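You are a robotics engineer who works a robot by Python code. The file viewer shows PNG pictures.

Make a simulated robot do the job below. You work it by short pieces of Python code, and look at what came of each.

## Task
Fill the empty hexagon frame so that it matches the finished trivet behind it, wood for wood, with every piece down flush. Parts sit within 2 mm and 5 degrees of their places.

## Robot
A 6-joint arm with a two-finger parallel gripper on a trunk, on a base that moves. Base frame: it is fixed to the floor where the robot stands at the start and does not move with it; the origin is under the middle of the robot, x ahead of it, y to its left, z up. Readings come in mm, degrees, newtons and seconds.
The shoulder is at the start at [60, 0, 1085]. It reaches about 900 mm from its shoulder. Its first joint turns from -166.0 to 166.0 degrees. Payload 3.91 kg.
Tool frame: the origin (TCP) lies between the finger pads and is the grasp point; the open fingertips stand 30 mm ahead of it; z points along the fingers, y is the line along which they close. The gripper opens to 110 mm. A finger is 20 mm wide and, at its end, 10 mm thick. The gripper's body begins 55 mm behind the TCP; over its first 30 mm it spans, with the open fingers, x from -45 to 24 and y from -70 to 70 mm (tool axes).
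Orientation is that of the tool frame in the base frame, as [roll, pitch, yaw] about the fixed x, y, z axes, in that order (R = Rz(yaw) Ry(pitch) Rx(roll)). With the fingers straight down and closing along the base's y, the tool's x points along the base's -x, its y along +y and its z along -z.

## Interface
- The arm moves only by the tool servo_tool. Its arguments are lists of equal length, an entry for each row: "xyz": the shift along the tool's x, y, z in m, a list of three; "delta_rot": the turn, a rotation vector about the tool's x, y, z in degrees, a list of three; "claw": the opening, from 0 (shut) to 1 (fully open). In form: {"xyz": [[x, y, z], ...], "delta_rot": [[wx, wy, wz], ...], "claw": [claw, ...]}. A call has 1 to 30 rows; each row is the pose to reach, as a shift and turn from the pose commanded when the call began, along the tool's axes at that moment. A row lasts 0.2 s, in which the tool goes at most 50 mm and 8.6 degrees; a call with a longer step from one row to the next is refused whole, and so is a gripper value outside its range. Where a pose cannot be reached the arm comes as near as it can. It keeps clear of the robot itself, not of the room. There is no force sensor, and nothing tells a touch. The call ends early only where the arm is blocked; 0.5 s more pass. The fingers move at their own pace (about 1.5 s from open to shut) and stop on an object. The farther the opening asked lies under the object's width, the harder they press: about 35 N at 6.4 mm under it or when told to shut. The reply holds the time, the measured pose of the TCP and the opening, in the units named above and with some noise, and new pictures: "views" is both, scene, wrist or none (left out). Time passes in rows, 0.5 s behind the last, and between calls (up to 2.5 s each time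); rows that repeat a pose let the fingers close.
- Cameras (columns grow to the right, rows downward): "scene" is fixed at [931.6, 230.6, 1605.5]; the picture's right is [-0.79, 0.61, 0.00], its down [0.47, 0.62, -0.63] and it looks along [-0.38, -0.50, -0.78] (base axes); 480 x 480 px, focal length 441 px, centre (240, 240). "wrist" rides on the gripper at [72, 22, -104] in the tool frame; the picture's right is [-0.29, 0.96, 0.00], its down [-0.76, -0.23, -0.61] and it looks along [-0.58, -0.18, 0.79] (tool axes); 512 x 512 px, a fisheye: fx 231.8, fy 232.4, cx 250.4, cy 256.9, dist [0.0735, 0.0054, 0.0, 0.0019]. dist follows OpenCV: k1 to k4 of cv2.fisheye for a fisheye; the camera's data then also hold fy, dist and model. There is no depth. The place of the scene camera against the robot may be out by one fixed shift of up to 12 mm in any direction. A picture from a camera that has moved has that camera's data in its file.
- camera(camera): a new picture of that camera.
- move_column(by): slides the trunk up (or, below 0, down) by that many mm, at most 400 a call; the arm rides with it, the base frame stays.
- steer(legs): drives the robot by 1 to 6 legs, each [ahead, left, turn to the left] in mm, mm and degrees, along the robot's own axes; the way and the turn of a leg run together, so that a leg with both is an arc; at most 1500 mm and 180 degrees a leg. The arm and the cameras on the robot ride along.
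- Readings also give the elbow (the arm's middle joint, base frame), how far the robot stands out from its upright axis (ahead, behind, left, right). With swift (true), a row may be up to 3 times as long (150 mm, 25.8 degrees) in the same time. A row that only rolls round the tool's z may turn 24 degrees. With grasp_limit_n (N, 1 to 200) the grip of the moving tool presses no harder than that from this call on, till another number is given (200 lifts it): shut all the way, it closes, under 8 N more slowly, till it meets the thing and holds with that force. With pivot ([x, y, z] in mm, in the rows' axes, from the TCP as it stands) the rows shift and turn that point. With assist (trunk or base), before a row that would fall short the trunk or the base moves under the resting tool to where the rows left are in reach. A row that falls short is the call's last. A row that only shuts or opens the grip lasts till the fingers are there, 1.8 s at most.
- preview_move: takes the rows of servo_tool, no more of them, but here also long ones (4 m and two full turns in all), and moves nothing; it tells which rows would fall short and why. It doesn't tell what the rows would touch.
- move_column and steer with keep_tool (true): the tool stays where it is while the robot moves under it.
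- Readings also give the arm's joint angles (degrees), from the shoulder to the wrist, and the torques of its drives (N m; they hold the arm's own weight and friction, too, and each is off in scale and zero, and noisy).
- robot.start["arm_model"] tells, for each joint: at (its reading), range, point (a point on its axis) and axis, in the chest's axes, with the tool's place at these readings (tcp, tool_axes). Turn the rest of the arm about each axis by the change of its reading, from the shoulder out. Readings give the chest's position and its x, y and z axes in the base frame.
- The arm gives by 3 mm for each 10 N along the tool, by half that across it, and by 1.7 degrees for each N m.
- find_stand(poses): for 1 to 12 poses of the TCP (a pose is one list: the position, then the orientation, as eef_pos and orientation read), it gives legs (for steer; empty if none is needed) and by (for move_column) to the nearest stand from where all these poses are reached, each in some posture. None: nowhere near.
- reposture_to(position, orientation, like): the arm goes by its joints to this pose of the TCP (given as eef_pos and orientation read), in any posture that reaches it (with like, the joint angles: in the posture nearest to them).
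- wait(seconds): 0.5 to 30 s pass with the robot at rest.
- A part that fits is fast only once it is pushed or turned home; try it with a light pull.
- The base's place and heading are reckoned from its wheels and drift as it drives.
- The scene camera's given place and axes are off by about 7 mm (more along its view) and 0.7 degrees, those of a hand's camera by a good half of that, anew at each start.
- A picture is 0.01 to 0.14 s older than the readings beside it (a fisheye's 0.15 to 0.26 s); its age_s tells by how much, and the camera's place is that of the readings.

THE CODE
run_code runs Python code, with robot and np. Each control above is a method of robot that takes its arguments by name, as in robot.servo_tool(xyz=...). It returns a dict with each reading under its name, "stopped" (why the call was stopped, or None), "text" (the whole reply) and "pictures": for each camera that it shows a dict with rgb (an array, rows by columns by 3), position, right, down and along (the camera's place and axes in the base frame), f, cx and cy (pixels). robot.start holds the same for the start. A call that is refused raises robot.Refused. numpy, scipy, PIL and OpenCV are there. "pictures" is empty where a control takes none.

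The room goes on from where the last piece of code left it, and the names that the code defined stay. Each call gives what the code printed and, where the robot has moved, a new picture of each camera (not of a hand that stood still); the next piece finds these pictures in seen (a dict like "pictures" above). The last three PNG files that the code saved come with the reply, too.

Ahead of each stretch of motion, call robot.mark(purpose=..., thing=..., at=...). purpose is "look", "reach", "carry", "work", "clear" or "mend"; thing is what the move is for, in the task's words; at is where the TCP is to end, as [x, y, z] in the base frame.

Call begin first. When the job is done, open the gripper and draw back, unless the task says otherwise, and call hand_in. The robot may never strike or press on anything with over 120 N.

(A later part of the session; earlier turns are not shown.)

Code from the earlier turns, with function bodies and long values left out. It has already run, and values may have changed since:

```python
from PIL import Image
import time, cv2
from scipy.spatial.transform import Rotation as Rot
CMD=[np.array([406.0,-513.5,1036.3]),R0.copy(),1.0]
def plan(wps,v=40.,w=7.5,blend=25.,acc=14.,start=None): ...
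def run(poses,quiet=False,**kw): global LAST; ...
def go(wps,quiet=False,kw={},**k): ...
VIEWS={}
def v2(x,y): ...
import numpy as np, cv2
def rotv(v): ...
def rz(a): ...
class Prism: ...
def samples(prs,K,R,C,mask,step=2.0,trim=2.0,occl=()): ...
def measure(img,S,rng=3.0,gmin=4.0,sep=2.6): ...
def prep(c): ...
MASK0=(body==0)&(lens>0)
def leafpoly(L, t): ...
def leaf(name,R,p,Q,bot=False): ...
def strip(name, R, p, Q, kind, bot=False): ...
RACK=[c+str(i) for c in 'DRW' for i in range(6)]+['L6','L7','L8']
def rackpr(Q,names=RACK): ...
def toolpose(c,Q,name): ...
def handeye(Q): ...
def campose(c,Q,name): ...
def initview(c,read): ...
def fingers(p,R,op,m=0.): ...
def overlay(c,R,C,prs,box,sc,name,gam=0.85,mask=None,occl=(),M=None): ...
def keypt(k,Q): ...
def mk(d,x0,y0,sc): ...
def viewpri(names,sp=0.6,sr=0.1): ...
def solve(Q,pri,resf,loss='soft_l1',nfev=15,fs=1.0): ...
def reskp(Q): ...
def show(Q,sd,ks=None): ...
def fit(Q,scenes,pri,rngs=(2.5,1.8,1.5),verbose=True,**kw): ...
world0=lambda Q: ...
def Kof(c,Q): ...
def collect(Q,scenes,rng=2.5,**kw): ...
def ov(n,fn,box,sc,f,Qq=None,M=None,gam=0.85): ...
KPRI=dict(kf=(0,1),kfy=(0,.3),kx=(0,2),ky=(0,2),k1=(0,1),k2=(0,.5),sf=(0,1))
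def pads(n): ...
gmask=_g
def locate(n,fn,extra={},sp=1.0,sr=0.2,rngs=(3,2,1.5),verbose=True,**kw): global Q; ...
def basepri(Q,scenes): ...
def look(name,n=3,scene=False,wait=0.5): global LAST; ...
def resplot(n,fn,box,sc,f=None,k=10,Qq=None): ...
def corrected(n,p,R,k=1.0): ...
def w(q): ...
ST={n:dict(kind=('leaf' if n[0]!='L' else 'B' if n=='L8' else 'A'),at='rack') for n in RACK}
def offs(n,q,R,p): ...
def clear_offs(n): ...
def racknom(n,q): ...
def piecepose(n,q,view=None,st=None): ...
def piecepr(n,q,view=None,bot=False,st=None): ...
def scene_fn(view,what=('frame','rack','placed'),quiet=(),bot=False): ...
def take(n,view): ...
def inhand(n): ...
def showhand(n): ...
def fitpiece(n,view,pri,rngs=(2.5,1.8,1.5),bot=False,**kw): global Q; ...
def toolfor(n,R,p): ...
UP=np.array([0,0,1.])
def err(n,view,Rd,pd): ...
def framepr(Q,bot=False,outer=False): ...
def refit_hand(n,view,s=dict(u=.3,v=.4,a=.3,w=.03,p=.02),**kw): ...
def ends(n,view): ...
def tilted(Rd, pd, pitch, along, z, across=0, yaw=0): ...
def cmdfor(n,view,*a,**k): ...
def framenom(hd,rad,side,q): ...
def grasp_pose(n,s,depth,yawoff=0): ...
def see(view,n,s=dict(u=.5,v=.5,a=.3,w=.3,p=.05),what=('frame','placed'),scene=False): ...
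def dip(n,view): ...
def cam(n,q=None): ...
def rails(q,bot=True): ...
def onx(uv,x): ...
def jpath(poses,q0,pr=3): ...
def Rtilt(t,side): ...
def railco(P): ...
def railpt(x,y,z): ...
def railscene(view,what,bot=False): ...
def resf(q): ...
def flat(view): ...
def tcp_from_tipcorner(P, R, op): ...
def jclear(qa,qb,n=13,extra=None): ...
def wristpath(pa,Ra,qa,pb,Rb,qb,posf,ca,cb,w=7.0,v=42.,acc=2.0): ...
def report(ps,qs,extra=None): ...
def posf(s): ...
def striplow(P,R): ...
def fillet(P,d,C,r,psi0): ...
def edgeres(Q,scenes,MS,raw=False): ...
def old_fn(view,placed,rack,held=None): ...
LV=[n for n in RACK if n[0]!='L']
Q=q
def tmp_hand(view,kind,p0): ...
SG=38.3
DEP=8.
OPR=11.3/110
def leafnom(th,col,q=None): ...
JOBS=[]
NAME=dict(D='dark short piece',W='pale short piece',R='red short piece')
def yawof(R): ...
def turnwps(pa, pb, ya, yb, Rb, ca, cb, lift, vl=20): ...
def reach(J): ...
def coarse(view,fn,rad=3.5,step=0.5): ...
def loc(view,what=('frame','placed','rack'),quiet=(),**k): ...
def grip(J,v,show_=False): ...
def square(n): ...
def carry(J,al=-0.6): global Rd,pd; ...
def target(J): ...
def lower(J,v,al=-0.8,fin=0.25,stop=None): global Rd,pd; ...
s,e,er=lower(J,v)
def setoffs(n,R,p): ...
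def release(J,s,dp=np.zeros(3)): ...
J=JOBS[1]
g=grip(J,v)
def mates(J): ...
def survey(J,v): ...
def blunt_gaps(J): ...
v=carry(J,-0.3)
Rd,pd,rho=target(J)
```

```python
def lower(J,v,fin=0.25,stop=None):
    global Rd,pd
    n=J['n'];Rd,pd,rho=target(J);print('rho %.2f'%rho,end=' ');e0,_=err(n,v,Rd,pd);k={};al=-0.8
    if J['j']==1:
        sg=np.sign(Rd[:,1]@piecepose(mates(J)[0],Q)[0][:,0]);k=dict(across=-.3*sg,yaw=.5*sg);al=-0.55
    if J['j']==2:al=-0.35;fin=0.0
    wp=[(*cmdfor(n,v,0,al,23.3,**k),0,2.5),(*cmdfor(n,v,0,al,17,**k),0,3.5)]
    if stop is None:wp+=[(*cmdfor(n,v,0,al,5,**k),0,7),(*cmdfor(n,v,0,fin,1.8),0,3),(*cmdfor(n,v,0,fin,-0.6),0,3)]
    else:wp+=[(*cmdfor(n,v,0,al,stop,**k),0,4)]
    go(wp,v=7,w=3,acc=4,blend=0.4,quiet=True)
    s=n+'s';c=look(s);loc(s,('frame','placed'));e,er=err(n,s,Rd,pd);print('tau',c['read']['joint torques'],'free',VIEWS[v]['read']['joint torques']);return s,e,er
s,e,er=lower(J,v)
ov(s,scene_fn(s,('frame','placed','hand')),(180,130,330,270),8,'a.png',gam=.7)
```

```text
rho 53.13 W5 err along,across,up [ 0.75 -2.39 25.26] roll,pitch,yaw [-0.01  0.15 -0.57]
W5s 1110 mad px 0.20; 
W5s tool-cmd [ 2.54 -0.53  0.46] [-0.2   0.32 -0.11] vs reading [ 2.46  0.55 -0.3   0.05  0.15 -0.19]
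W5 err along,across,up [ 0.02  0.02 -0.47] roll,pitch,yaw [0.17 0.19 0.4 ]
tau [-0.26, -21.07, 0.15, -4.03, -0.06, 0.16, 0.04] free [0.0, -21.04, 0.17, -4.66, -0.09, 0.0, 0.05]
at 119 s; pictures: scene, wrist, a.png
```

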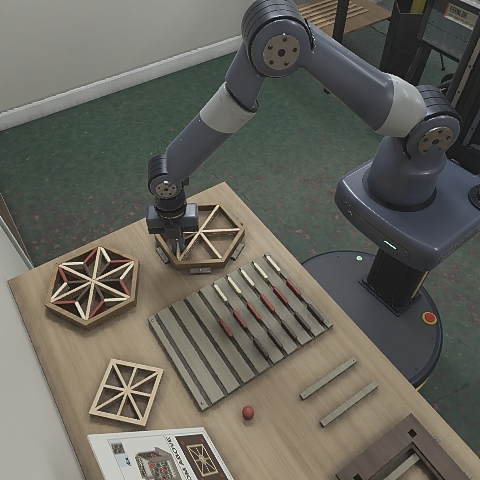

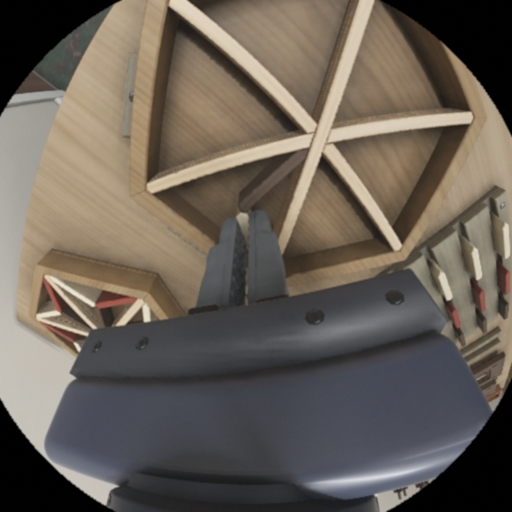

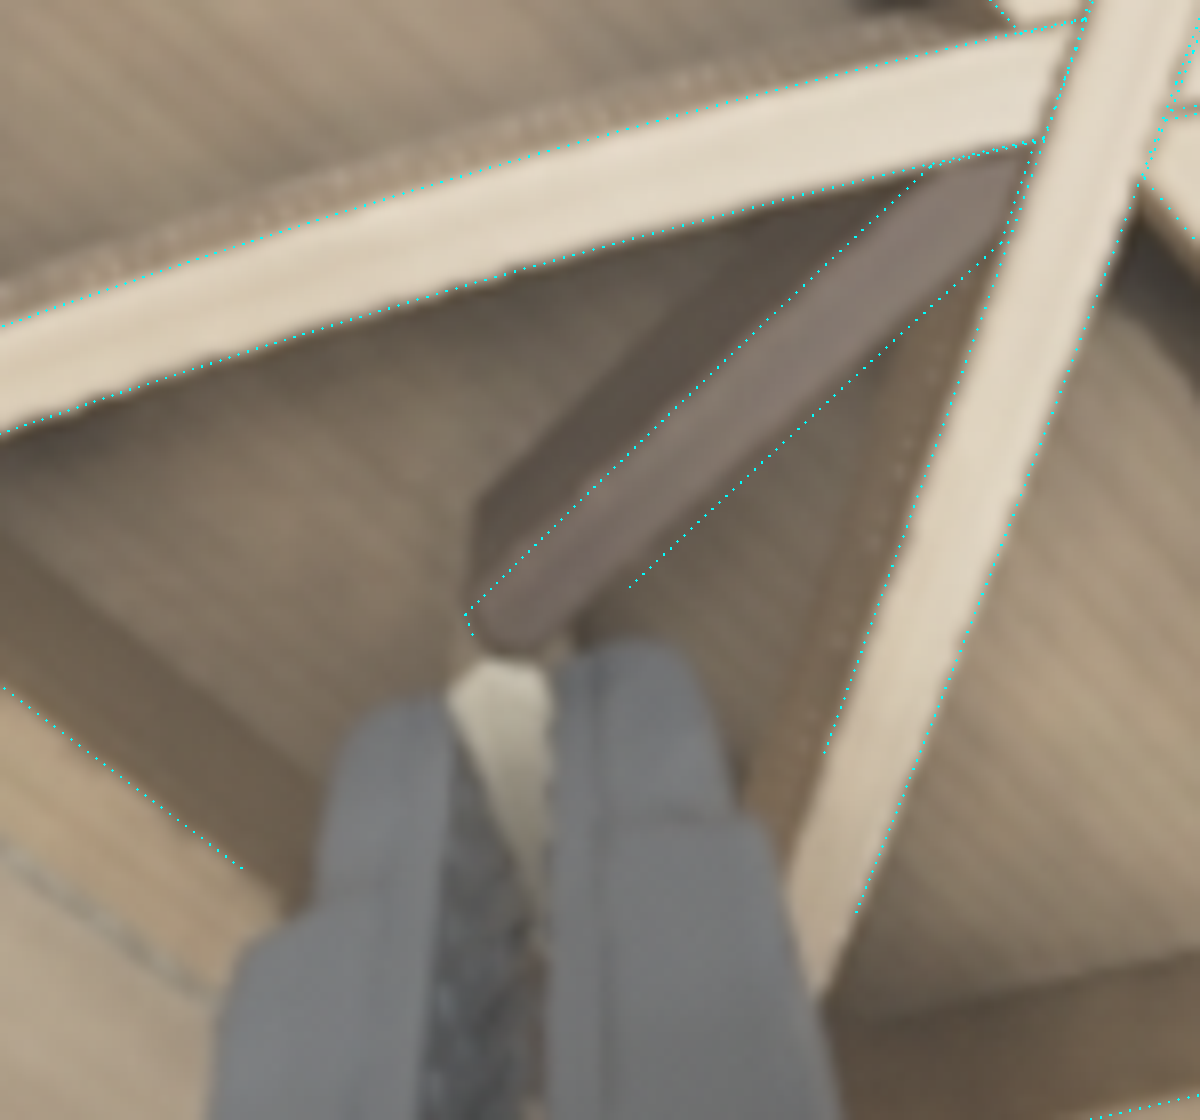

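```python
release(J,s)
J=JOBS[2];v=reach(J);g=grip(J,v)
v=carry(J,-0.3);survey(J,v);blunt_gaps(J)
Rd,pd,rho=target(J);err(J['n'],v,Rd,pd)
q,sd,M=fit(Q,{v:scene_fn(v,(J['n'],))},{J['n']+'u':(0,.7),J['n']+'v':(0,.7)},rngs=(2,1.5,1.2));show(q,sd)
ov(v,scene_fn(v,('frame','placed','hand'),bot=True),(130,110,430,330),4.5,'a.png')
```

```text
released, opening 11.8
R5h 842 mad px 0.25; 
R5h tool-cmd [ 1.86 -0.31  0.79] [ 0.06 -0.05 -0.04] vs reading [ 2.07  0.19  0.35  0.27 -0.29 -0.08]
R5g 763 mad px 0.29; 
R5g tool-cmd [ 2.02 -0.89  0.22] [ 0.11 -0.15 -0.12] vs reading [ 0.66  0.87  1.01  0.15 -0.3  -0.02]
R5 in hand p [11.51  0.57 21.41] rot off (tool axes) [-0.1   0.06 -0.08]
opening 5.8
R5o 605 mad px 0.31; 
R5o tool-cmd [ 2.02  0.44 -1.88] [ 0.13  0.69 -0.51] vs reading [ 1.44  0.67 -1.63  0.02  0.5  -0.14]
R5o 623 mad px 0.26; 
R5o tool-cmd [ 1.88  0.59 -1.44] [-0.07  0.5  -0.49] vs reading [ 1.3   0.81 -1.19 -0.17  0.32 -0.12]
L6v 0.25±0.06, L6a 0.19±0.04, L7v 0.20±0.06, L7a 0.03±0.04, L8v -0.07±0.06, L8a 0.20±0.04, D5u -0.34±0.29, D5v 0.24±0.12, D5a 0.54±0.45, W5u 0.06±0.30, W5v 0.03±0.40, W5a 0.46±0.60
D5 blunt tip from the middle: own axes [0.02 0.07] in new piece axes [ 0.05 -0.06]
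W5 blunt tip from the middle: own axes [ 0.26 -0.17] in new piece axes [0.01 0.31]
R5 err along,across,up [ 0.09  1.54 23.53] roll,pitch,yaw [-0.48  0.16 -0.56]
R5o 28 mad px 0.60; 
R5u -0.17±0.18, R5v -0.44±0.07
at 129 s; pictures: scene, wrist, a.png
```

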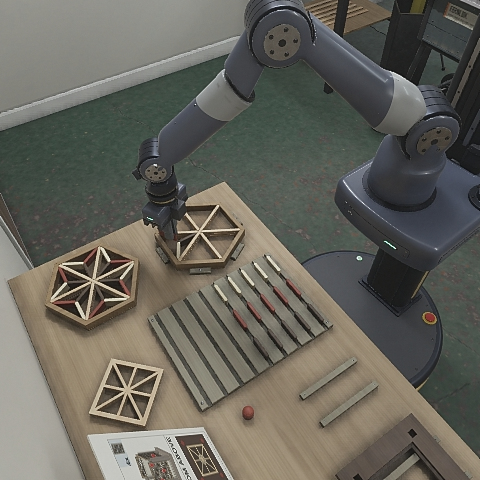

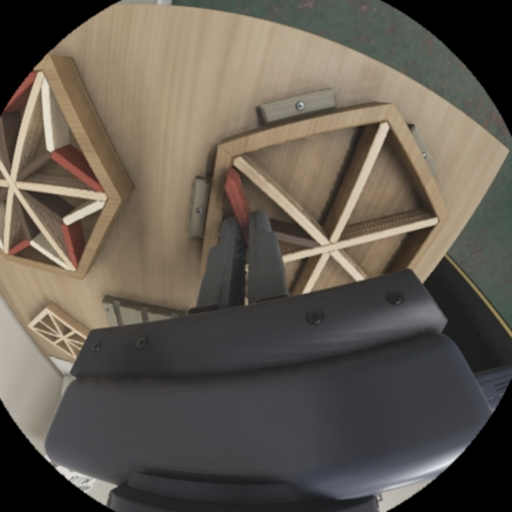

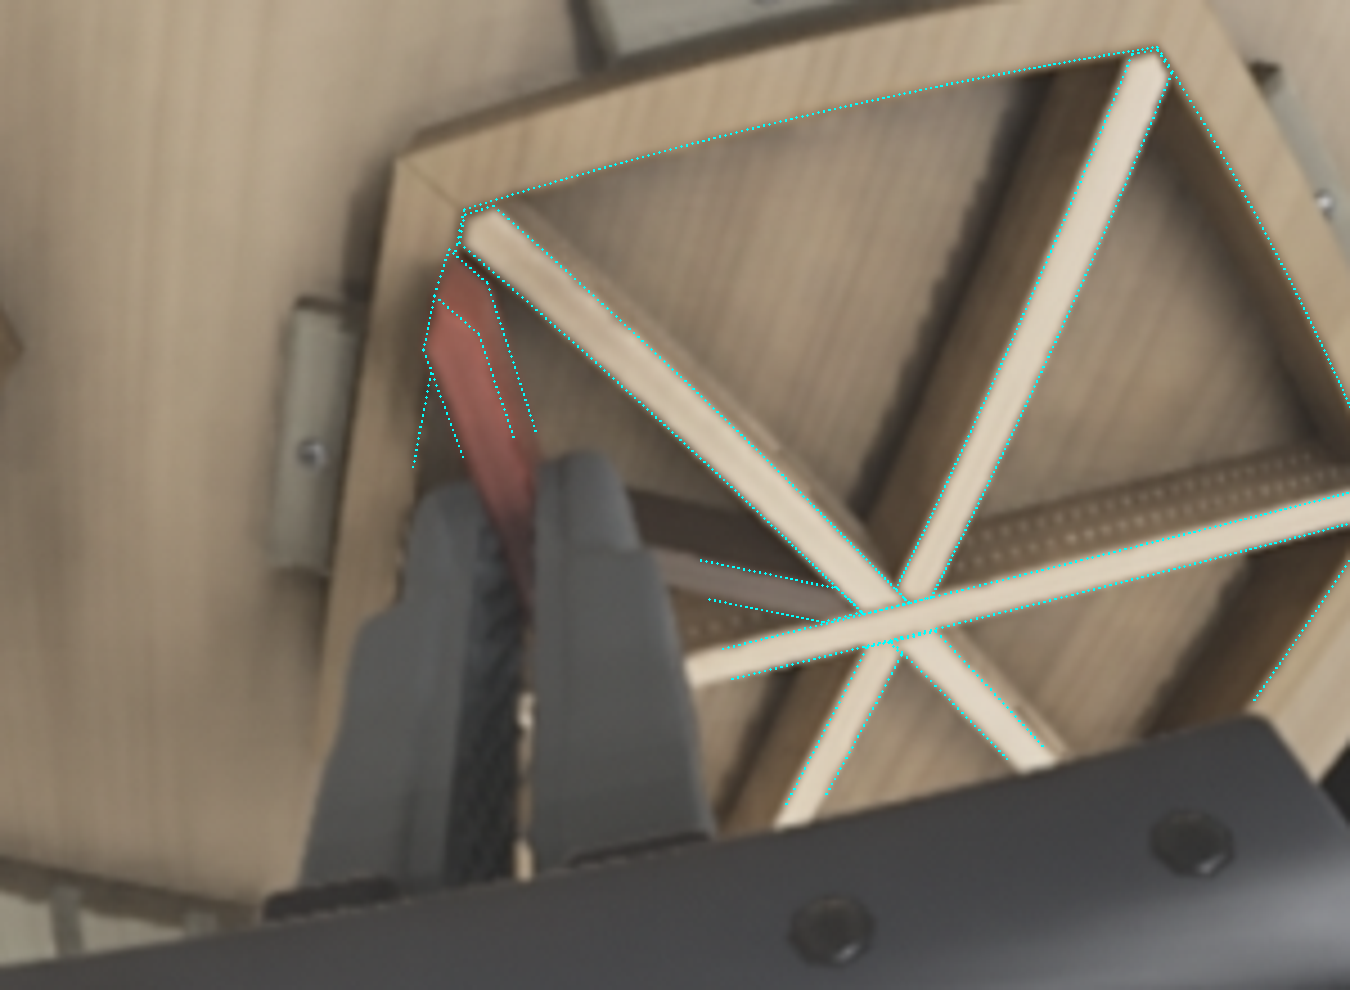

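```python
def st_at(placed,gone=(),hand=None):
    st={}
    for n in RACK:
        if n in gone:continue
        if n in placed:st[n]=dict(ST[n])
        else:st[n]=dict(kind=('leaf' if n[0]!='L' else 'B' if n=='L8' else 'A'),at='rack0')
    return st
def hist_fn(view,placed,gone=(),usefr=True,userack=True):
    rack=[n for n in RACK if n not in placed and n not in gone] if userack else []
    def fn(q):
        out=framepr(q) if usefr else []
        if usefr:
            for n in placed:out+=piecepr(n,q)
        return out+rackpr(q,rack)
    return fn
L3=['L6','L7','L8']
SC={n:world0 for n in('V1','V3','A1b')}
SC['B1']=lambda q:rackpr(q,LV+['L6','L8']);SC['C1']=lambda q:rackpr(q,LV+['L6'])
SC['A4']=old_fn('A4',[],[],(30,.5,19.3));SC['A9']=old_fn('A9',[],[],(30,.5,42))
SC['B5']=old_fn('B5',[],LV,(31.3,.3,18.5));SC['C8']=old_fn('C8',['L7','L8'],LV,(-29,.4,22.5))
SC['C14']=hist_fn('C14',L3)
SC['D5h']=hist_fn('D5h',L3,usefr=False);SC['W5h']=hist_fn('W5h',L3,['D5'],usefr=False);SC['R5h']=hist_fn('R5h',L3,['D5','W5'],usefr=False)
for v_,gone in(('D5o',['D5']),('D5s',['D5']),('W5o',['D5','W5']),('W5s',['D5','W5']),('R5o',['D5','W5','R5'])):SC[v_]=hist_fn(v_,L3,gone)
WS=0.4
_er=edgeres
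def edgeres(Q,scenes,MS,raw=False):
    o=_er(Q,scenes,MS,raw);return o if raw else o*WS
def fit(Q,scenes,pri,rngs=(2.5,1.8,1.5),verbose=True,**kw):
    for rng in rngs:
        MS=collect(Q,scenes,rng,**kw)
        Q,sd,r=solve(Q,pri,lambda q:edgeres(q,scenes,MS),loss='cauchy',nfev=6,fs=WS)
    if verbose:
        for n,r in zip(scenes,edgeres(Q,scenes,MS,True)):print(n,len(r),'mad px %.2f'%(1.48*np.median(np.abs(r))),end='; ')
        if len(scenes)>1:print()
    return Q,sd,MS
q=dict(Q);q.update(t=7.,ai=86.6,pitch=36.,Ll=52.5,Ls=199.2)
pri={k:(Q[k],3) for k in'zt fx fy fa hr rx ry ra du zs'.split()}
pri.update({k:(0,v[1]*.3) for k,v in KPRI.items() if k!='sf'});pri.update(hx=(-1,2),hy=(1.6,2),ha=(0,.5),hb=(0,.5),hc=(0,.5),rf=(1.1,.4),rp=(1.2,.3),psi=(52,5),bias=(-.1,.1),ai=(86.6,.1))
pri.update({n+k:(0,.3) for n in L3 for k in'va'})
pri.update(viewpri(SC,.6,.08));pri.update(viewpri(['V1','V3'],2,.25))
t=time.time();q,sd,MS=fit(q,SC,pri,rngs=(1.6,1.3));show(q,sd,[k for k in sd if '_' not in k]);print(time.time()-t)
for v_ in SC:
    c=VIEWS[v_];p,R=toolpose(c,q,v_);print(v_,'yaw %.0f'%yawof(R),np.array([q[v_+k] for k in('_x','_y','_z','_a','_b','_c')]),'vs cmd',p-c['cmd'][0],np.degrees(Rot.from_matrix(R@c['cmd'][1].T).as_rotvec()))
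```

```text
V1 801 mad px 0.18; V3 1095 mad px 0.23; A1b 1345 mad px 0.24; B1 982 mad px 0.21; C1 680 mad px 0.20; A4 358 mad px 0.20; A9 398 mad px 0.24; B5 394 mad px 0.24; C8 781 mad px 0.26; C14 789 mad px 0.22; D5h 763 mad px 0.38; W5h 788 mad px 0.21; R5h 851 mad px 0.27; D5o 1205 mad px 0.25; D5s 1253 mad px 0.24; W5o 1173 mad px 0.20; W5s 1222 mad px 0.21; R5o 601 mad px 0.32; 
zt 764.51±0.27, fx 592.87±0.19, fy -381.80±0.18, fa -4.23±0.07, hr 1.45±0.16, rx 625.47±0.23, ry -128.44±0.20, ra -4.13±0.07, du 77.05±0.09, zs 0.57±0.14, kf -0.01±0.17, kfy -0.06±0.06, kx -0.20±0.35, ky 0.81±0.29, k1 -0.14±0.14, k2 0.04±0.08, hx -2.16±0.33, hy 0.81±0.21, ha 0.19±0.06, hb 0.35±0.07, hc -0.45±0.07, rf 0.94±0.32, rp 1.06±0.15, psi 53.35±2.70, bias -0.14±0.02, ai 86.61±0.07, L6v -0.01±0.04, L6a 0.20±0.04, L7v 0.03±0.05, L7a 0.17±0.04, L8v -0.17±0.05, L8a 0.14±0.04
41.21688199043274
V1 yaw -0 [-0.61 -0.96  0.03  0.01 -0.01 -0.03] vs cmd [-0.34 -1.25 -0.42] [ 0.25  0.33 -0.44]
V3 yaw -0 [-3.25 -0.37  0.72 -0.17  0.09 -0.06] vs cmd [-2.84  0.23  0.47] [ 0.02  0.44 -0.42]
A1b yaw -95 [ 0.33  0.92 -0.46 -0.02 -0.06  0.05] vs cmd [0.08 0.73 0.17] [ 0.38  0.12 -0.17]
B1 yaw -94 [-0.73 -0.35 -0.21 -0.06 -0.02  0.04] vs cmd [0.14 0.57 0.34] [ 0.08  0.16 -0.18]
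C1 yaw -94 [ 0.33 -0.33  0.22  0.02  0.05  0.02] vs cmd [ 0.94  0.66 -0.1 ] [-0.13  0.21 -0.22]
A4 yaw -95 [-0.25 -0.09 -0.12  0.01 -0.04  0.03] vs cmd [-0.19  0.44  0.29] [ 0.38  0.06 -0.15]
A9 yaw -94 [-0.07 -0.18  1.22  0.04 -0.04 -0.01] vs cmd [-0.22 -0.11  0.78] [-0.01 -0.01 -0.16]
B5 yaw -34 [-0.81  0.13  0.07  0.03  0.01  0.07] vs cmd [-0.59 -0.11  0.07] [ 0.16  0.13 -0.04]
C8 yaw -155 [-0.4  -0.52 -0.54 -0.01 -0.02 -0.2 ] vs cmd [ 0.82 -0.1   0.68] [-0.15 -0.2  -0.6 ]
C14 yaw -154 [ 0.75 -0.02 -0.33  0.03 -0.02  0.09] vs cmd [1.08 0.41 0.31] [ 0.12  0.2  -0.13]
D5h yaw 86 [ 0.16  0.07 -0.09  0.03  0.    0.05] vs cmd [ 0.42 -0.55  0.23] [-0.1   0.1  -0.16]
W5h yaw -94 [-0.19  0.04  0.24 -0.03  0.03 -0.05] vs cmd [ 0.59  0.1  -0.1 ] [-0.02 -0.04 -0.08]
R5h yaw 86 [ 0.38 -0.16  0.05  0.04 -0.03 -0.04] vs cmd [ 0.17 -0.67  0.49] [-0.18  0.21 -0.  ]
D5o yaw -5 [-0.02  0.56 -0.35 -0.    0.01  0.11] vs cmd [-0.5   0.11  0.27] [-0.01 -0.02 -0.21]
D5s yaw -4 [ 0.77 -0.19 -0.12 -0.06  0.08 -0.04] vs cmd [-0.23  0.2   0.33] [-0.23  0.25 -0.16]
W5o yaw 55 [ 0.21  0.39  0.86 -0.06 -0.05  0.02] vs cmd [ 0.47 -0.43  0.56] [-0.16  0.02 -0.39]
W5s yaw 56 [ 0.31  0.31  0.16  0.    0.01 -0.06] vs cmd [ 0.4  -0.76  0.93] [-0.25  0.19  0.01]
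R5o yaw 115 [-0.36 -0.42 -0.69  0.03  0.08 -0.06] vs cmd [ 0.23 -0.64 -0.94] [ 0.13  0.26 -0.43]
at 129 s; pictures: none, as the robot has not moved
```

```python
Qold=dict(Q);Q=q
def pads(n):
    def fn(q):
        c=VIEWS[n];p,R=toolpose(c,q,n);p=p+R@np.array([q['px'],q['py'],q['pz']]);out=[];w=q['fw'];h=c['op']/2+q['fo']
        out.append(Prism('padL',[(-w,-h-3),(w,-h-3),(w,-h),(-w,-h)],-30,30,R,p,top=[2],vert=[2,3]))
        out.append(Prism('padR',[(-w,h),(w,h),(w,h+3),(-w,h+3)],-30,30,R,p,top=[0],vert=[0,1] if c['op']>60 else [1]))
        return out
    return fn
_g=gmask;gmask=lambda c:MASK0
qq=dict(Q);qq.update(px=-1.3,py=-.9,pz=0,rp=0,rf=0)
qq,sd2,_=fit(qq,{n:pads(n) for n in('W0','W1','V1','V2','V3')},dict(px=(0,3),py=(0,3),pz=(0,3),fw=(10,1),fo=(1,1)),rngs=(2.5,2,1.5),gmin=2.5);show(qq,sd2);gmask=_g
def tmp_hand(view,kind,p0,flip=False):
    st={'Z':dict(kind=kind,at='hand',R=np.diag([1.,-1,-1]) if flip else np.diag([-1.,1,-1]),p=np.array(p0,float))}
    fn=lambda qq:piecepr('Z',qq,view,False,st)
    qq,sd,M=fit(Q,{view:fn},dict(Zu=(0,1),Zv=(0,1),Za=(0,.5 if not flip else .05)),rngs=(2,1.5),verbose=False);print(view,end=' ');show(qq,sd)
for v_,k,p0 in(('A2','A',(28.7,-.4,19.3)),('A3','A',(28.7,-.4,19.3)),('B2','B',(29.8,-.4,18.5)),('B3','B',(29.8,-.4,18.5)),('B6','B',(29.8,-.4,18.5)),('C2','A',(-30.2,-.4,20.2))):tmp_hand(v_,k,p0)
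def loc(view,what=('frame','placed','rack'),quiet=(),**k):
    fn=scene_fn(view,what,quiet);d=coarse(view,fn);return locate(view,fn,rngs=(2,1.5,1.2),sp=.8,sr=.07,**k)
# in-hand poses of the three leaves again, from their grip pictures
for n_,gone,flip in(('D5',['D5'],1),('W5',['D5','W5'],0),('R5',['D5','W5','R5'],1)):
    g_=n_+'g';fn=hist_fn(g_,L3,gone,usefr=False);coarse(g_,fn);p,R=locate(g_,fn,rngs=(2,1.5,1.2),sp=.8,sr=.07);Rr,pr=racknom(n_,Q)
    print(n_,R.T@(pr-p),np.degrees(Rot.from_matrix(R.T@Rr@np.round(R.T@Rr).T).as_rotvec()))
```

```text
W0 147 mad px 0.33; W1 140 mad px 0.32; V1 107 mad px 0.34; V2 106 mad px 0.40; V3 107 mad px 0.37; 
px -1.15±0.15, py -0.10±0.04, pz 0.17±0.42, fw 9.89±0.08, fo 0.93±0.08
A2 Zu -0.31±0.25, Zv 0.07±0.08, Za 0.41±0.08
A3 Zu -0.29±0.31, Zv 0.09±0.10, Za 0.25±0.09
B2 Zu -0.44±0.25, Zv -0.17±0.07, Za 0.07±0.07
B3 Zu -0.32±0.26, Zv -0.09±0.08, Za 0.05±0.08
B6 Zu -0.32±0.25, Zv 0.02±0.07, Za 0.05±0.08
C2 Zu -0.52±0.22, Zv -0.04±0.27, Za 0.13±0.21
D5g 729 mad px 0.40; D5g tool-cmd [ 0.11 -0.57  0.15] [-0.02 -0.01 -0.24] vs reading [-0.16  0.14 -0.07  0.   -0.   -0.03]
D5 [11.59 -0.59 21.42] [ 0.05 -0.07 -0.19]
W5g 756 mad px 0.23; W5g tool-cmd [ 0.63  0.23 -0.07] [ 0.    0.06 -0.24] vs reading [ 0.05 -0.04 -0.02 -0.09 -0.03 -0.09]
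W5 [-12.66  -0.45  21.83] [-0.03 -0.06 -0.13]
R5g 779 mad px 0.28; R5g tool-cmd [ 0.26 -1.49 -0.04] [-0.04  0.12 -0.12] vs reading [-1.09  0.28  0.75  0.   -0.02 -0.02]
R5 [11.09 -0.22 20.6 ] [ 0.17 -0.11 -0.12]
at 129 s; pictures: none, as the robot has not moved
```

```python
Y0=-0.42;PX=-1.1
def square(n):
    s=ST[n];Rn=np.round(s['R']);pv=np.degrees(Rot.from_matrix(s['R']@Rn.T).as_rotvec())
    s['R']=rotv([0,pv[1]*.7,0])@Rn@rz(.1);s['p']=np.array([s['p'][0],Y0,s['p'][2]]);clear_offs(n)
def survey(J,v):
    ex={n_+k:(Q.get(n_+k,0),s) for n_ in('L6','L7','L8') for k,s in(('v',.1),('a',.06))}
    ex.update({m+k:(Q.get(m+k,0),s) for m in mates(J) for k,s in(('u',.3),('v',.4),('a',.6))})
    locate(v,scene_fn(v,('frame','placed')),ex,rngs=(1.8,1.3),sp=.8,sr=.07)
ST['R5'].update(R=np.diag([1.,-1,-1]),p=np.array([11.09,Y0,20.9]));square('R5')
loc('W5s',('frame','L6','L7','L8'),verbose=False)
v='R5o';loc(v,('frame','placed'));survey(J,v);blunt_gaps(J);Rd,pd,rho=target(J);err('R5',v,Rd,pd)
q,sd,M=fit(Q,{v:scene_fn(v,('R5',),bot=True)},{'R5u':(0,.7),'R5v':(0,.7)},rngs=(1.5,1.2));show(q,sd)
a=ov(v,scene_fn(v,('frame','placed','hand'),bot=True),(205,145,275,235),10,None)
b=ov('R5g',lambda q:piecepr('R5',q,'R5g',True),(205,145,275,235),10,None)
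im=Image.new('RGB',(1400,900));im.paste(a,(0,0));im.paste(b,(700,0));im.save('a.png')
```

```text
R5o 606 mad px 0.33; R5o tool-cmd [ 0.2  -0.62 -0.96] [ 0.13  0.25 -0.42] vs reading [-0.39 -0.39 -0.72  0.02  0.07 -0.05]
R5o 610 mad px 0.27; R5o tool-cmd [ 0.19 -0.56 -0.82] [ 0.11  0.23 -0.41] vs reading [-0.4  -0.33 -0.58  0.    0.04 -0.03]
L6v 0.03±0.09, L6a 0.23±0.06, L7v -0.08±0.08, L7a 0.14±0.05, L8v -0.09±0.09, L8a 0.19±0.05, D5u -0.34±0.30, D5v 0.10±0.20, D5a 0.47±0.56, W5u 0.06±0.30, W5v 0.03±0.40, W5a 0.46±0.60
D5 blunt tip from the middle: own axes [-0.1   0.09] in new piece axes [0.13 0.04]
W5 blunt tip from the middle: own axes [ 0.21 -0.33] in new piece axes [0.18 0.35]
R5 err along,across,up [ 0.1   1.45 24.36] roll,pitch,yaw [-0.16  0.24 -0.53]
R5o 46 mad px 0.49; R5u -0.17±0.31, R5v -0.35±0.13
at 129 s; pictures: a.png
```

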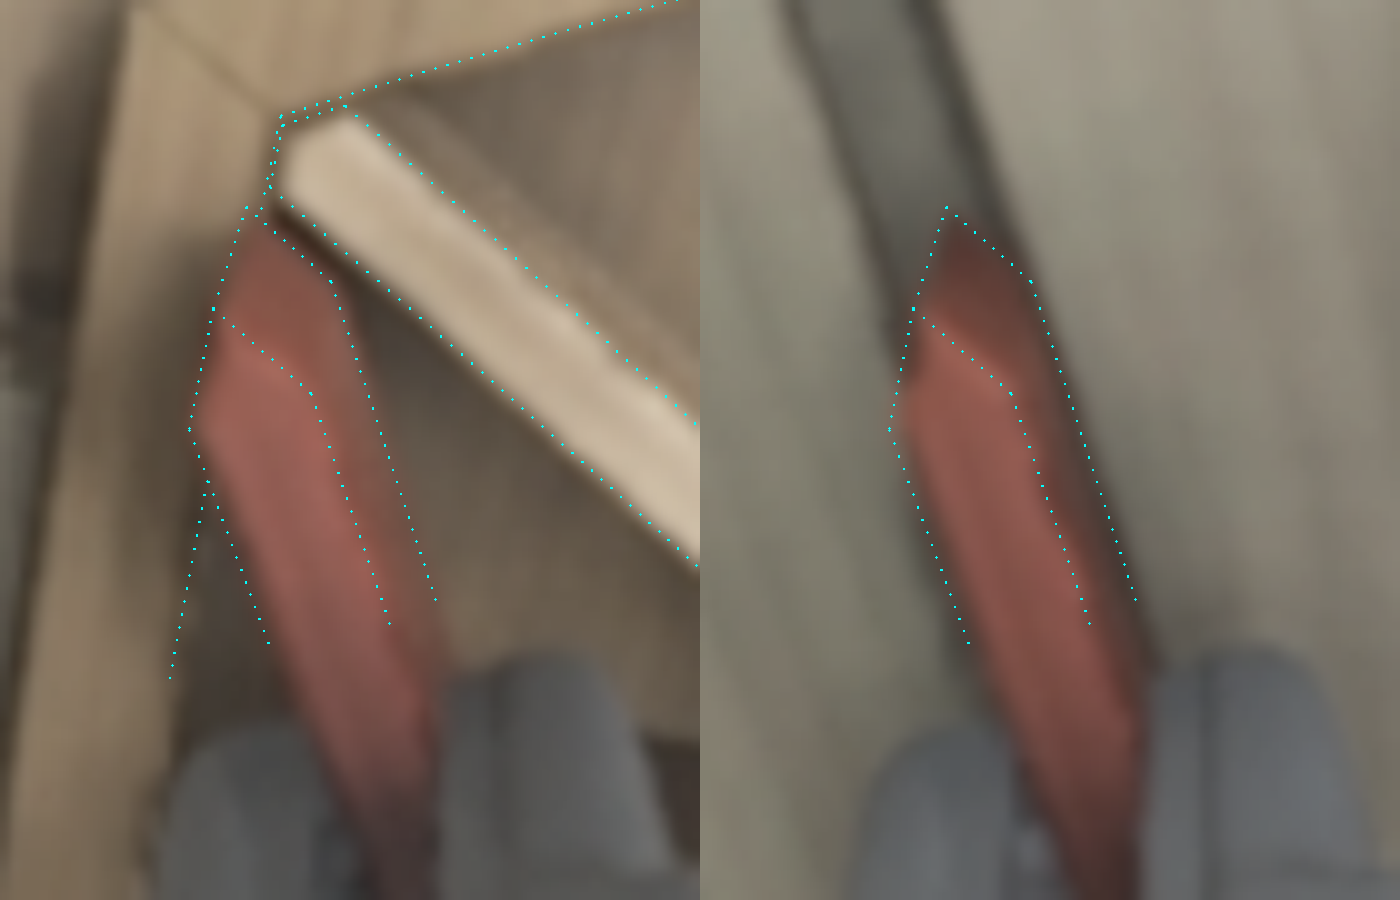

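```python
Y0=-0.28;ST['R5']['p'][1]=Y0
def lower(J,v,fin=0.3,stop=None):
    global Rd,pd
    n=J['n'];Rd,pd,rho=target(J);print('rho %.2f'%rho,end=' ');e0,_=err(n,v,Rd,pd);k={};al=-0.8
    if J['j']==1:
        sg=np.sign(Rd[:,1]@piecepose(mates(J)[0],Q)[0][:,0]);k=dict(across=-.3*sg,yaw=.4*sg);al=-0.55
    if J['j']==2:al=-0.25;fin=-0.1
    wp=[(*cmdfor(n,v,0,al,23.0,**k),0,2.5),(*cmdfor(n,v,0,al,17,**k),0,3.5)]
    if stop is None:wp+=[(*cmdfor(n,v,0,al,5,**k),0,7),(*cmdfor(n,v,0,fin,1.8),0,3),(*cmdfor(n,v,0,fin,-0.7),0,3)]
    else:wp+=[(*cmdfor(n,v,0,al,stop,**k),0,4)]
    go(wp,v=7,w=3,acc=4,blend=0.4,quiet=True)
    return check(J,v,'s')
def check(J,v,tag):
    n=J['n'];s=n+tag;c=look(s);loc(s,('frame','placed'));e,er=err(n,s,Rd,pd);print('dtau',np.array(c['read']['joint torques'])-VIEWS[v]['read']['joint torques']);return s,e,er
s,e,er=lower(J,v,stop=14)
ov(s,scene_fn(s,('frame','placed','hand')),(190,130,350,270),7,'a.png',gam=.7)
```

```text
rho 53.04 R5 err along,across,up [ 0.09  1.31 24.36] roll,pitch,yaw [-0.16  0.24 -0.53]
R5s 598 mad px 0.29; R5s tool-cmd [ 0.85 -0.41  3.11] [-0.37 -0.04 -0.46] vs reading [ 1.15  0.12  0.16 -0.06 -0.02  0.04]
R5 err along,across,up [ 0.11  0.66 18.04] roll,pitch,yaw [ 0.04 -0.55 -0.06]
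dtau [ 0.18  2.12 -0.07 -0.03  0.07  0.   -0.09]
at 130 s; pictures: scene, wrist, a.png
```

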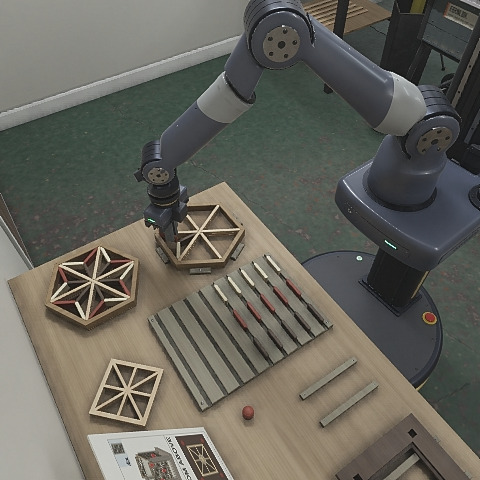

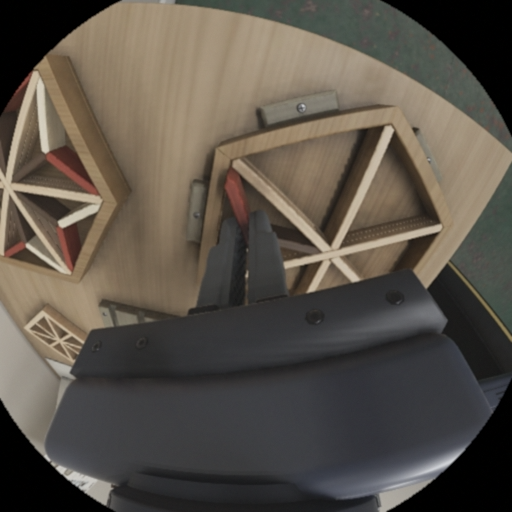

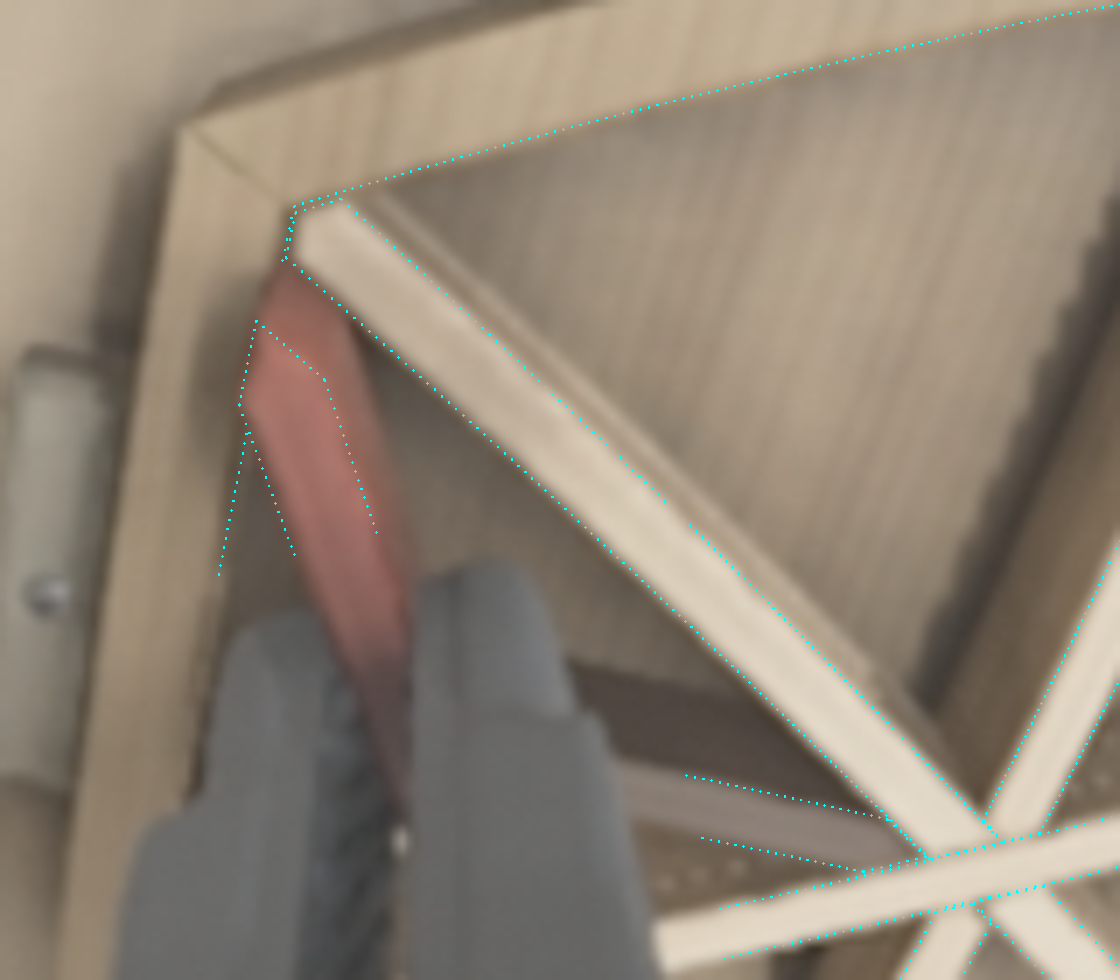

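```python
def nudge(J,e,zfrom,zto,al,zcmd,across=0):
    # shift the command by the measured error; zcmd is the height now commanded
    pc,Rc_=CMD[0].copy(),CMD[1].copy();d=Rd[:,0]*(al-e[0])+Rd[:,1]*(across-e[1])
    go([(pc+d+UP*(zfrom-zcmd),Rc_,0,3),(pc+d+UP*(zto-zcmd),Rc_,0,4)],v=4,acc=4,blend=0,quiet=True)
nudge(J,e,18,12,-0.2,14)
s,e,er=check(J,v,'t')
```

```text
R5t 605 mad px 0.32; R5t tool-cmd [ 1.54 -0.32  0.17] [-0.04  0.08 -0.4 ] vs reading [ 0.61  0.85 -0.3  -0.04 -0.02  0.13]
R5 err along,across,up [-0.1   0.68 13.03] roll,pitch,yaw [ 0.07 -0.2   0.01]
dtau [-0.17  0.18 -0.11 -0.41  0.03 -0.22 -0.06]
at 132 s; pictures: scene, wrist
```

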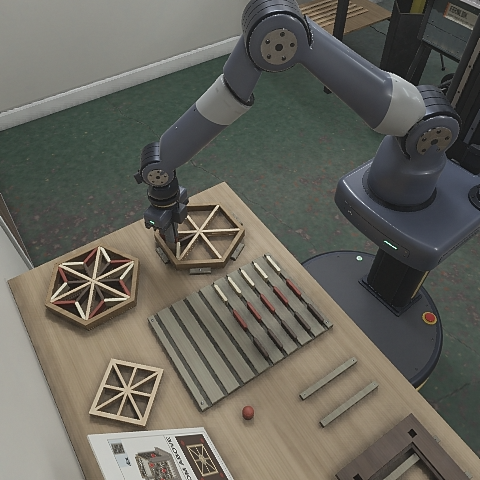

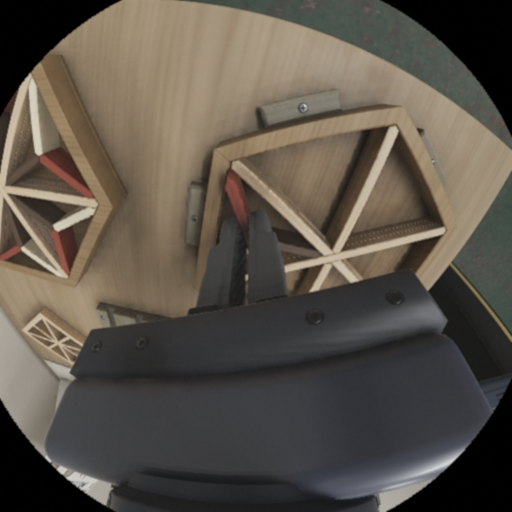

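```python
Y0=-0.02;ST['R5']['p'][1]=Y0
pc=CMD[0].copy();go([(pc+Rd[:,1]*.3-UP*(e[2]+0.9),CMD[1],0)],v=6,acc=4,quiet=True)
s,e,er=check(J,v,'u')
ov(s,scene_fn(s,('frame','placed','hand')),(190,130,350,290),7,'a.png',gam=.7)
```

```text
R5u 616 mad px 0.34; R5u tool-cmd [1.04 0.06 0.57] [-0.07  0.02 -0.38] vs reading [ 1.19  1.18  0.14 -0.06 -0.01  0.09]
R5 err along,across,up [-0.65  0.45 -0.49] roll,pitch,yaw [ 0.11 -0.25  0.02]
dtau [ 0.51  1.2  -0.04  0.95 -0.12  0.07 -0.05]
at 133 s; pictures: scene, wrist, a.png
```

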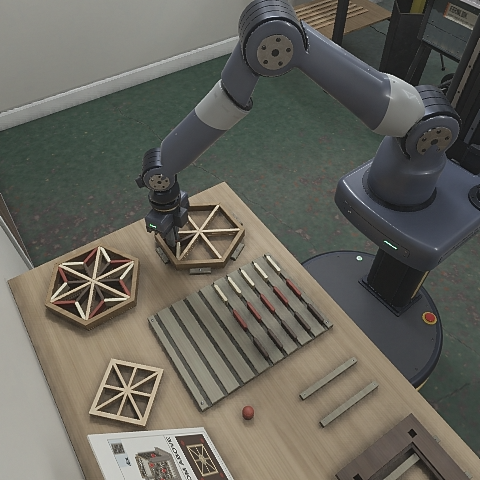

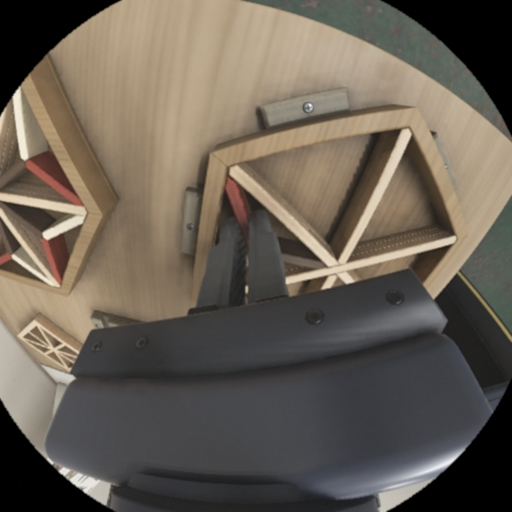

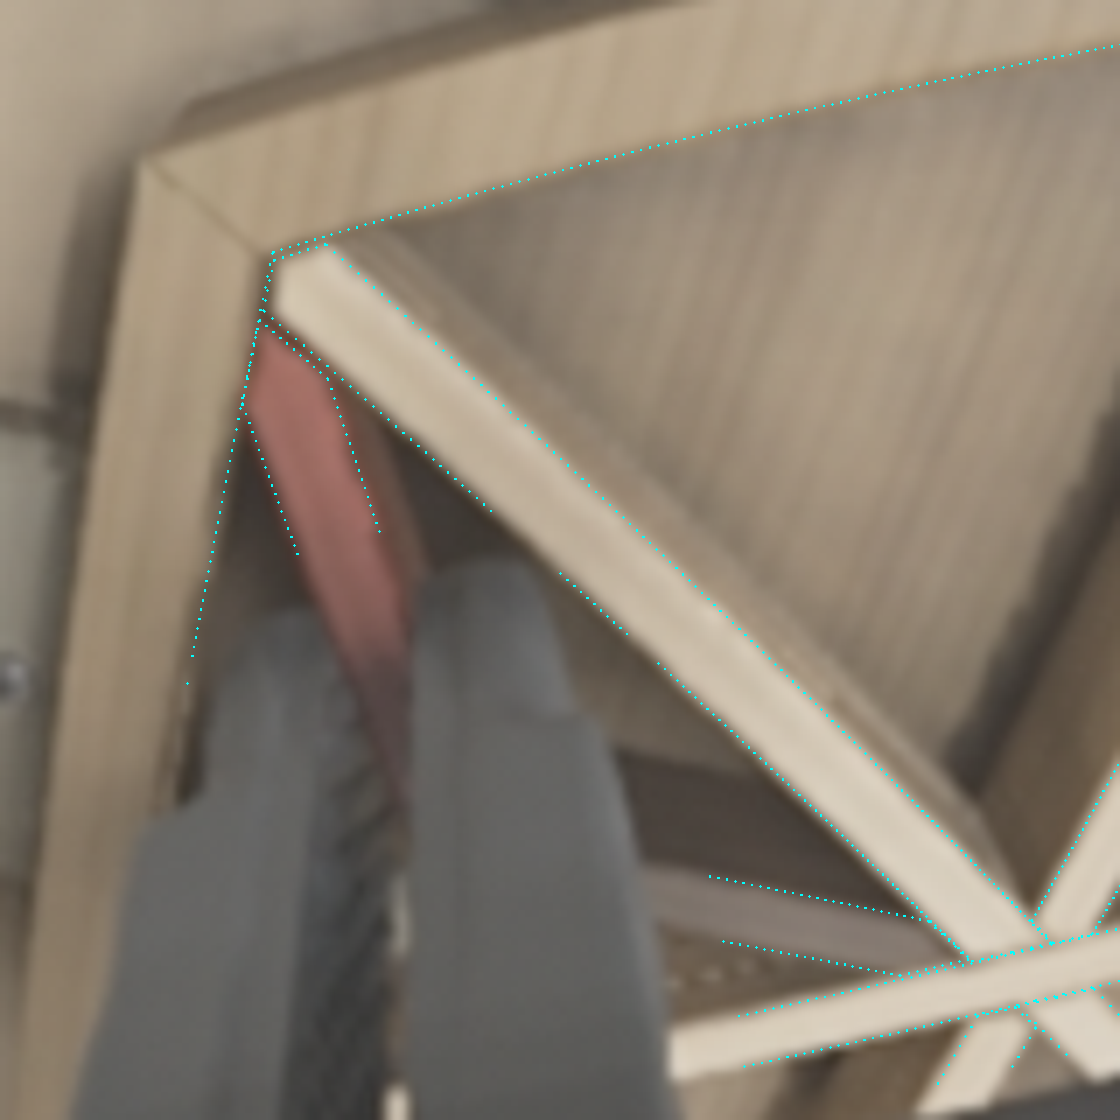

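```python
def grip(J,v):
    n=J['n'];pg,Rg=grasp_pose(n,Q['Ll']/2-SG,DEP,180 if J['opt']=='S' else 0);pg=pg-Rg[:,1]*Y0-Rg[:,0]*PX
    p1,R1=corrected(v,pg,Rg)
    run(plan([(p1+UP*9.5,R1,CMD[2]),(p1,R1,CMD[2])],v=8,acc=6,blend=2)+[(p1,R1,0.0)],quiet=True)
    g=n+'g';c=look(g,wait=0);loc(g,quiet=(n,));take(n,g);showhand(n);print('opening',c['read']['opening'])
    p=ST[n]['p'];assert 5<c['read']['opening']<7.2 and abs(abs(p[0]-PX)-12.05)<1.3 and abs(p[2]-22)<2 and abs(p[1])<1.5
    return g
def fetch(i):
    global J,v,Rd,pd
    J=JOBS[i];print('==',J['n'],J['th'],J['opt']);v=reach(J);grip(J,v)
    v=carry(J,-0.5 if J['j']<2 else -0.25);survey(J,v);blunt_gaps(J);Rd,pd,rho=target(J)
    e,er=err(J['n'],v,Rd,pd);assert np.abs(e[:2]).max()<3 and 22.5<e[2]<27.5
def pic(s,box=(170,120,350,290),sc=5,f='a.png'):return ov(s,scene_fn(s,('frame','placed','hand')),box,sc,f,gam=.75)
release(J,s)
fetch(3);s,e,er=lower(J,v);pic(s,(60,20,440,330),3)
```

```text
released, opening 11.9
== W4 60 S
W4h 626 mad px 0.25; W4h tool-cmd [ 0.36 -1.14 -0.1 ] [-0.17  0.06 -0.06] vs reading [ 0.18 -0.13 -0.4  -0.04 -0.03  0.01]
W4g 553 mad px 0.25; W4g tool-cmd [ 0.03 -0.43  0.28] [-0.29 -0.04 -0.15] vs reading [-0.44  0.55 -0.02 -0.02  0.    0.03]
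W4 in hand p [11.58 -0.38 22.41] rot off (tool axes) [-0.1  -0.12 -0.09]
opening 6.1
W4o 459 mad px 0.33; W4o tool-cmd [-0.12  0.25 -0.34] [ 0.13  0.16 -0.2 ] vs reading [ 1.05 -0.18 -1.19  0.03 -0.01 -0.02]
W4o 463 mad px 0.33; W4o tool-cmd [-0.11  0.22 -0.35] [ 0.13  0.16 -0.2 ] vs reading [ 1.06 -0.21 -1.19  0.03 -0.01 -0.02]
L6v 0.06±0.09, L6a 0.22±0.05, L7v -0.07±0.09, L7a 0.14±0.06, L8v -0.12±0.09, L8a 0.18±0.06
W4 err along,across,up [-0.4  -0.2  24.69] roll,pitch,yaw [ 0.08 -0.18 -0.22]
rho 53.18 W4 err along,across,up [-0.4  -0.2  24.69] roll,pitch,yaw [ 0.08 -0.18 -0.22]
W4s 444 mad px 0.42; W4s tool-cmd [ 0.03 -0.24  0.1 ] [ 0.25  0.28 -0.26] vs reading [-0.63  0.08  0.54  0.02  0.06  0.01]
W4 err along,across,up [-0.11  0.08 -0.22] roll,pitch,yaw [ 0.06 -0.17 -0.06]
dtau [-0.4   0.06  0.02  0.7   0.17  0.04  0.04]
at 147 s; pictures: scene, wrist, a.png
```

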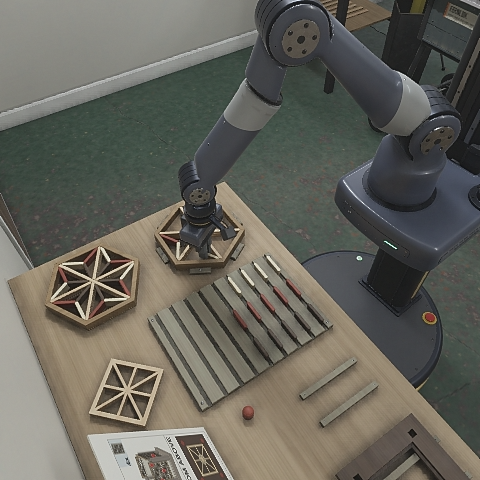

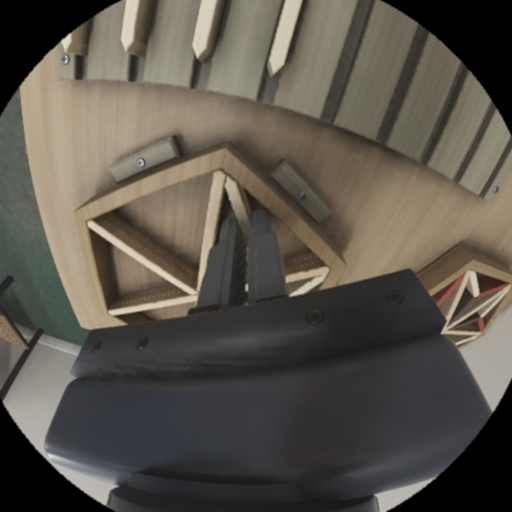

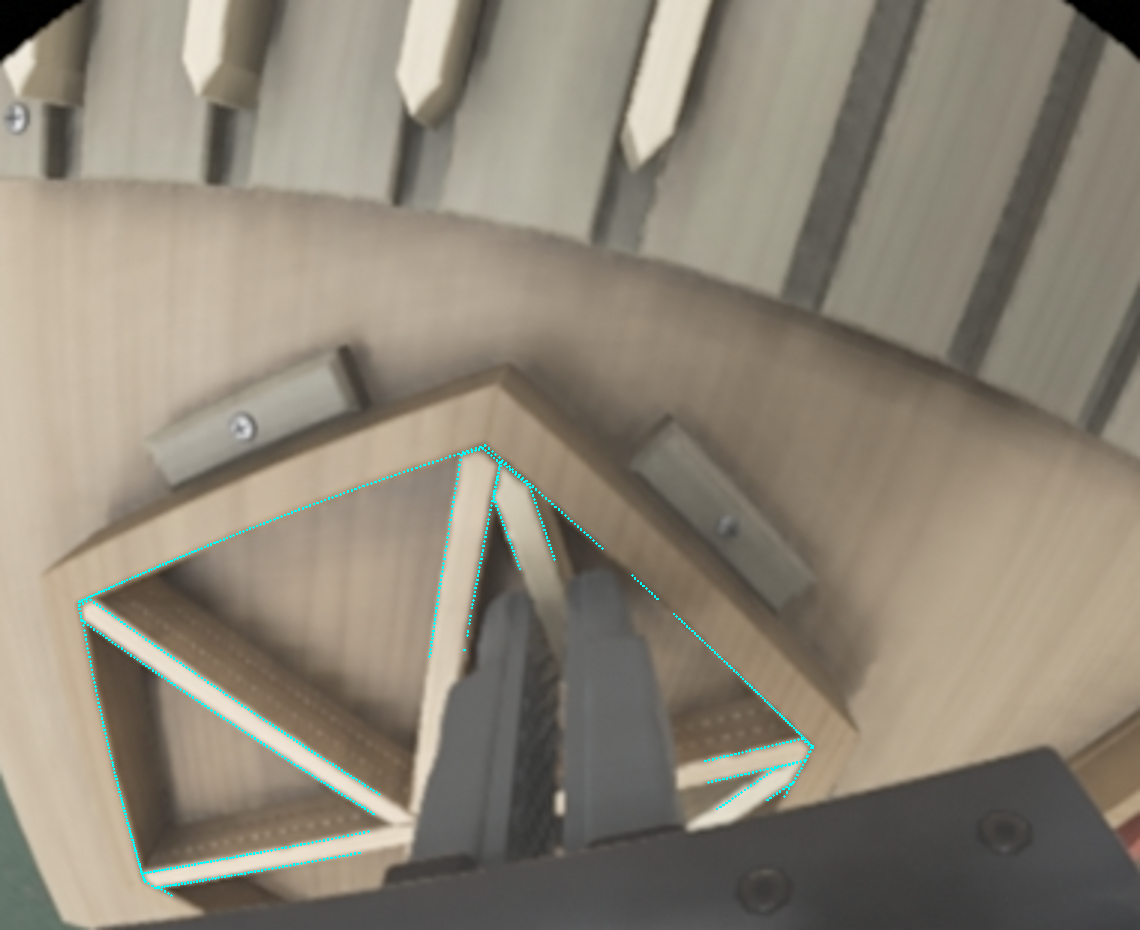

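```python
release(J,s)
fetch(4);s,e,er=lower(J,v);pic(s,(60,20,440,330),3)
```

```text
released, opening 11.9
== R4 60 B
R4h 578 mad px 0.24; R4h tool-cmd [ 0.09 -0.68 -0.2 ] [-0.03  0.17 -0.18] vs reading [ 0.75 -0.04  0.4   0.01  0.02  0.03]
R4g 570 mad px 0.20; R4g tool-cmd [-0.42 -0.39  0.06] [ 0.28  0.05 -0.37] vs reading [-0.13 -0.29  0.13  0.02  0.    0.06]
R4 in hand p [-13.52   0.51  22.19] rot off (tool axes) [ 0.11 -0.32 -0.19]
opening 6.0
R4o 1075 mad px 0.28; R4o tool-cmd [-0.44 -1.5   0.39] [ 0.08  0.2  -0.1 ] vs reading [-0.4   0.53  0.75  0.1   0.11  0.12]
R4o 1088 mad px 0.25; R4o tool-cmd [-0.52 -1.46  0.26] [ 0.03  0.18 -0.1 ] vs reading [-0.48  0.56  0.62  0.05  0.09  0.13]
L6v 0.02±0.07, L6a 0.21±0.05, L7v -0.14±0.07, L7a 0.19±0.04, L8v -0.11±0.06, L8a 0.06±0.04, W4u 0.16±0.27, W4v 0.44±0.11, W4a 0.05±0.32
W4 blunt tip from the middle: own axes [0.22 0.18] in new piece axes [-0.26  0.1 ]
R4 err along,across,up [-0.64 -1.63 25.22] roll,pitch,yaw [ 0.02  0.18 -0.18]
rho 53.06 R4 err along,across,up [-0.64 -1.63 25.22] roll,pitch,yaw [ 0.02  0.18 -0.18]
R4s 1190 mad px 0.27; R4s tool-cmd [-0.6  -1.18  0.63] [0.02 0.49 0.17] vs reading [0.15 0.59 0.56 0.07 0.05 0.07]
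R4 err along,across,up [ 0.08  0.33 -0.4 ] roll,pitch,yaw [-0.04  0.31  0.27]
dtau [-0.18  0.27  0.03  0.41  0.08 -0.04 -0.02]
at 159 s; pictures: scene, wrist, a.png
```

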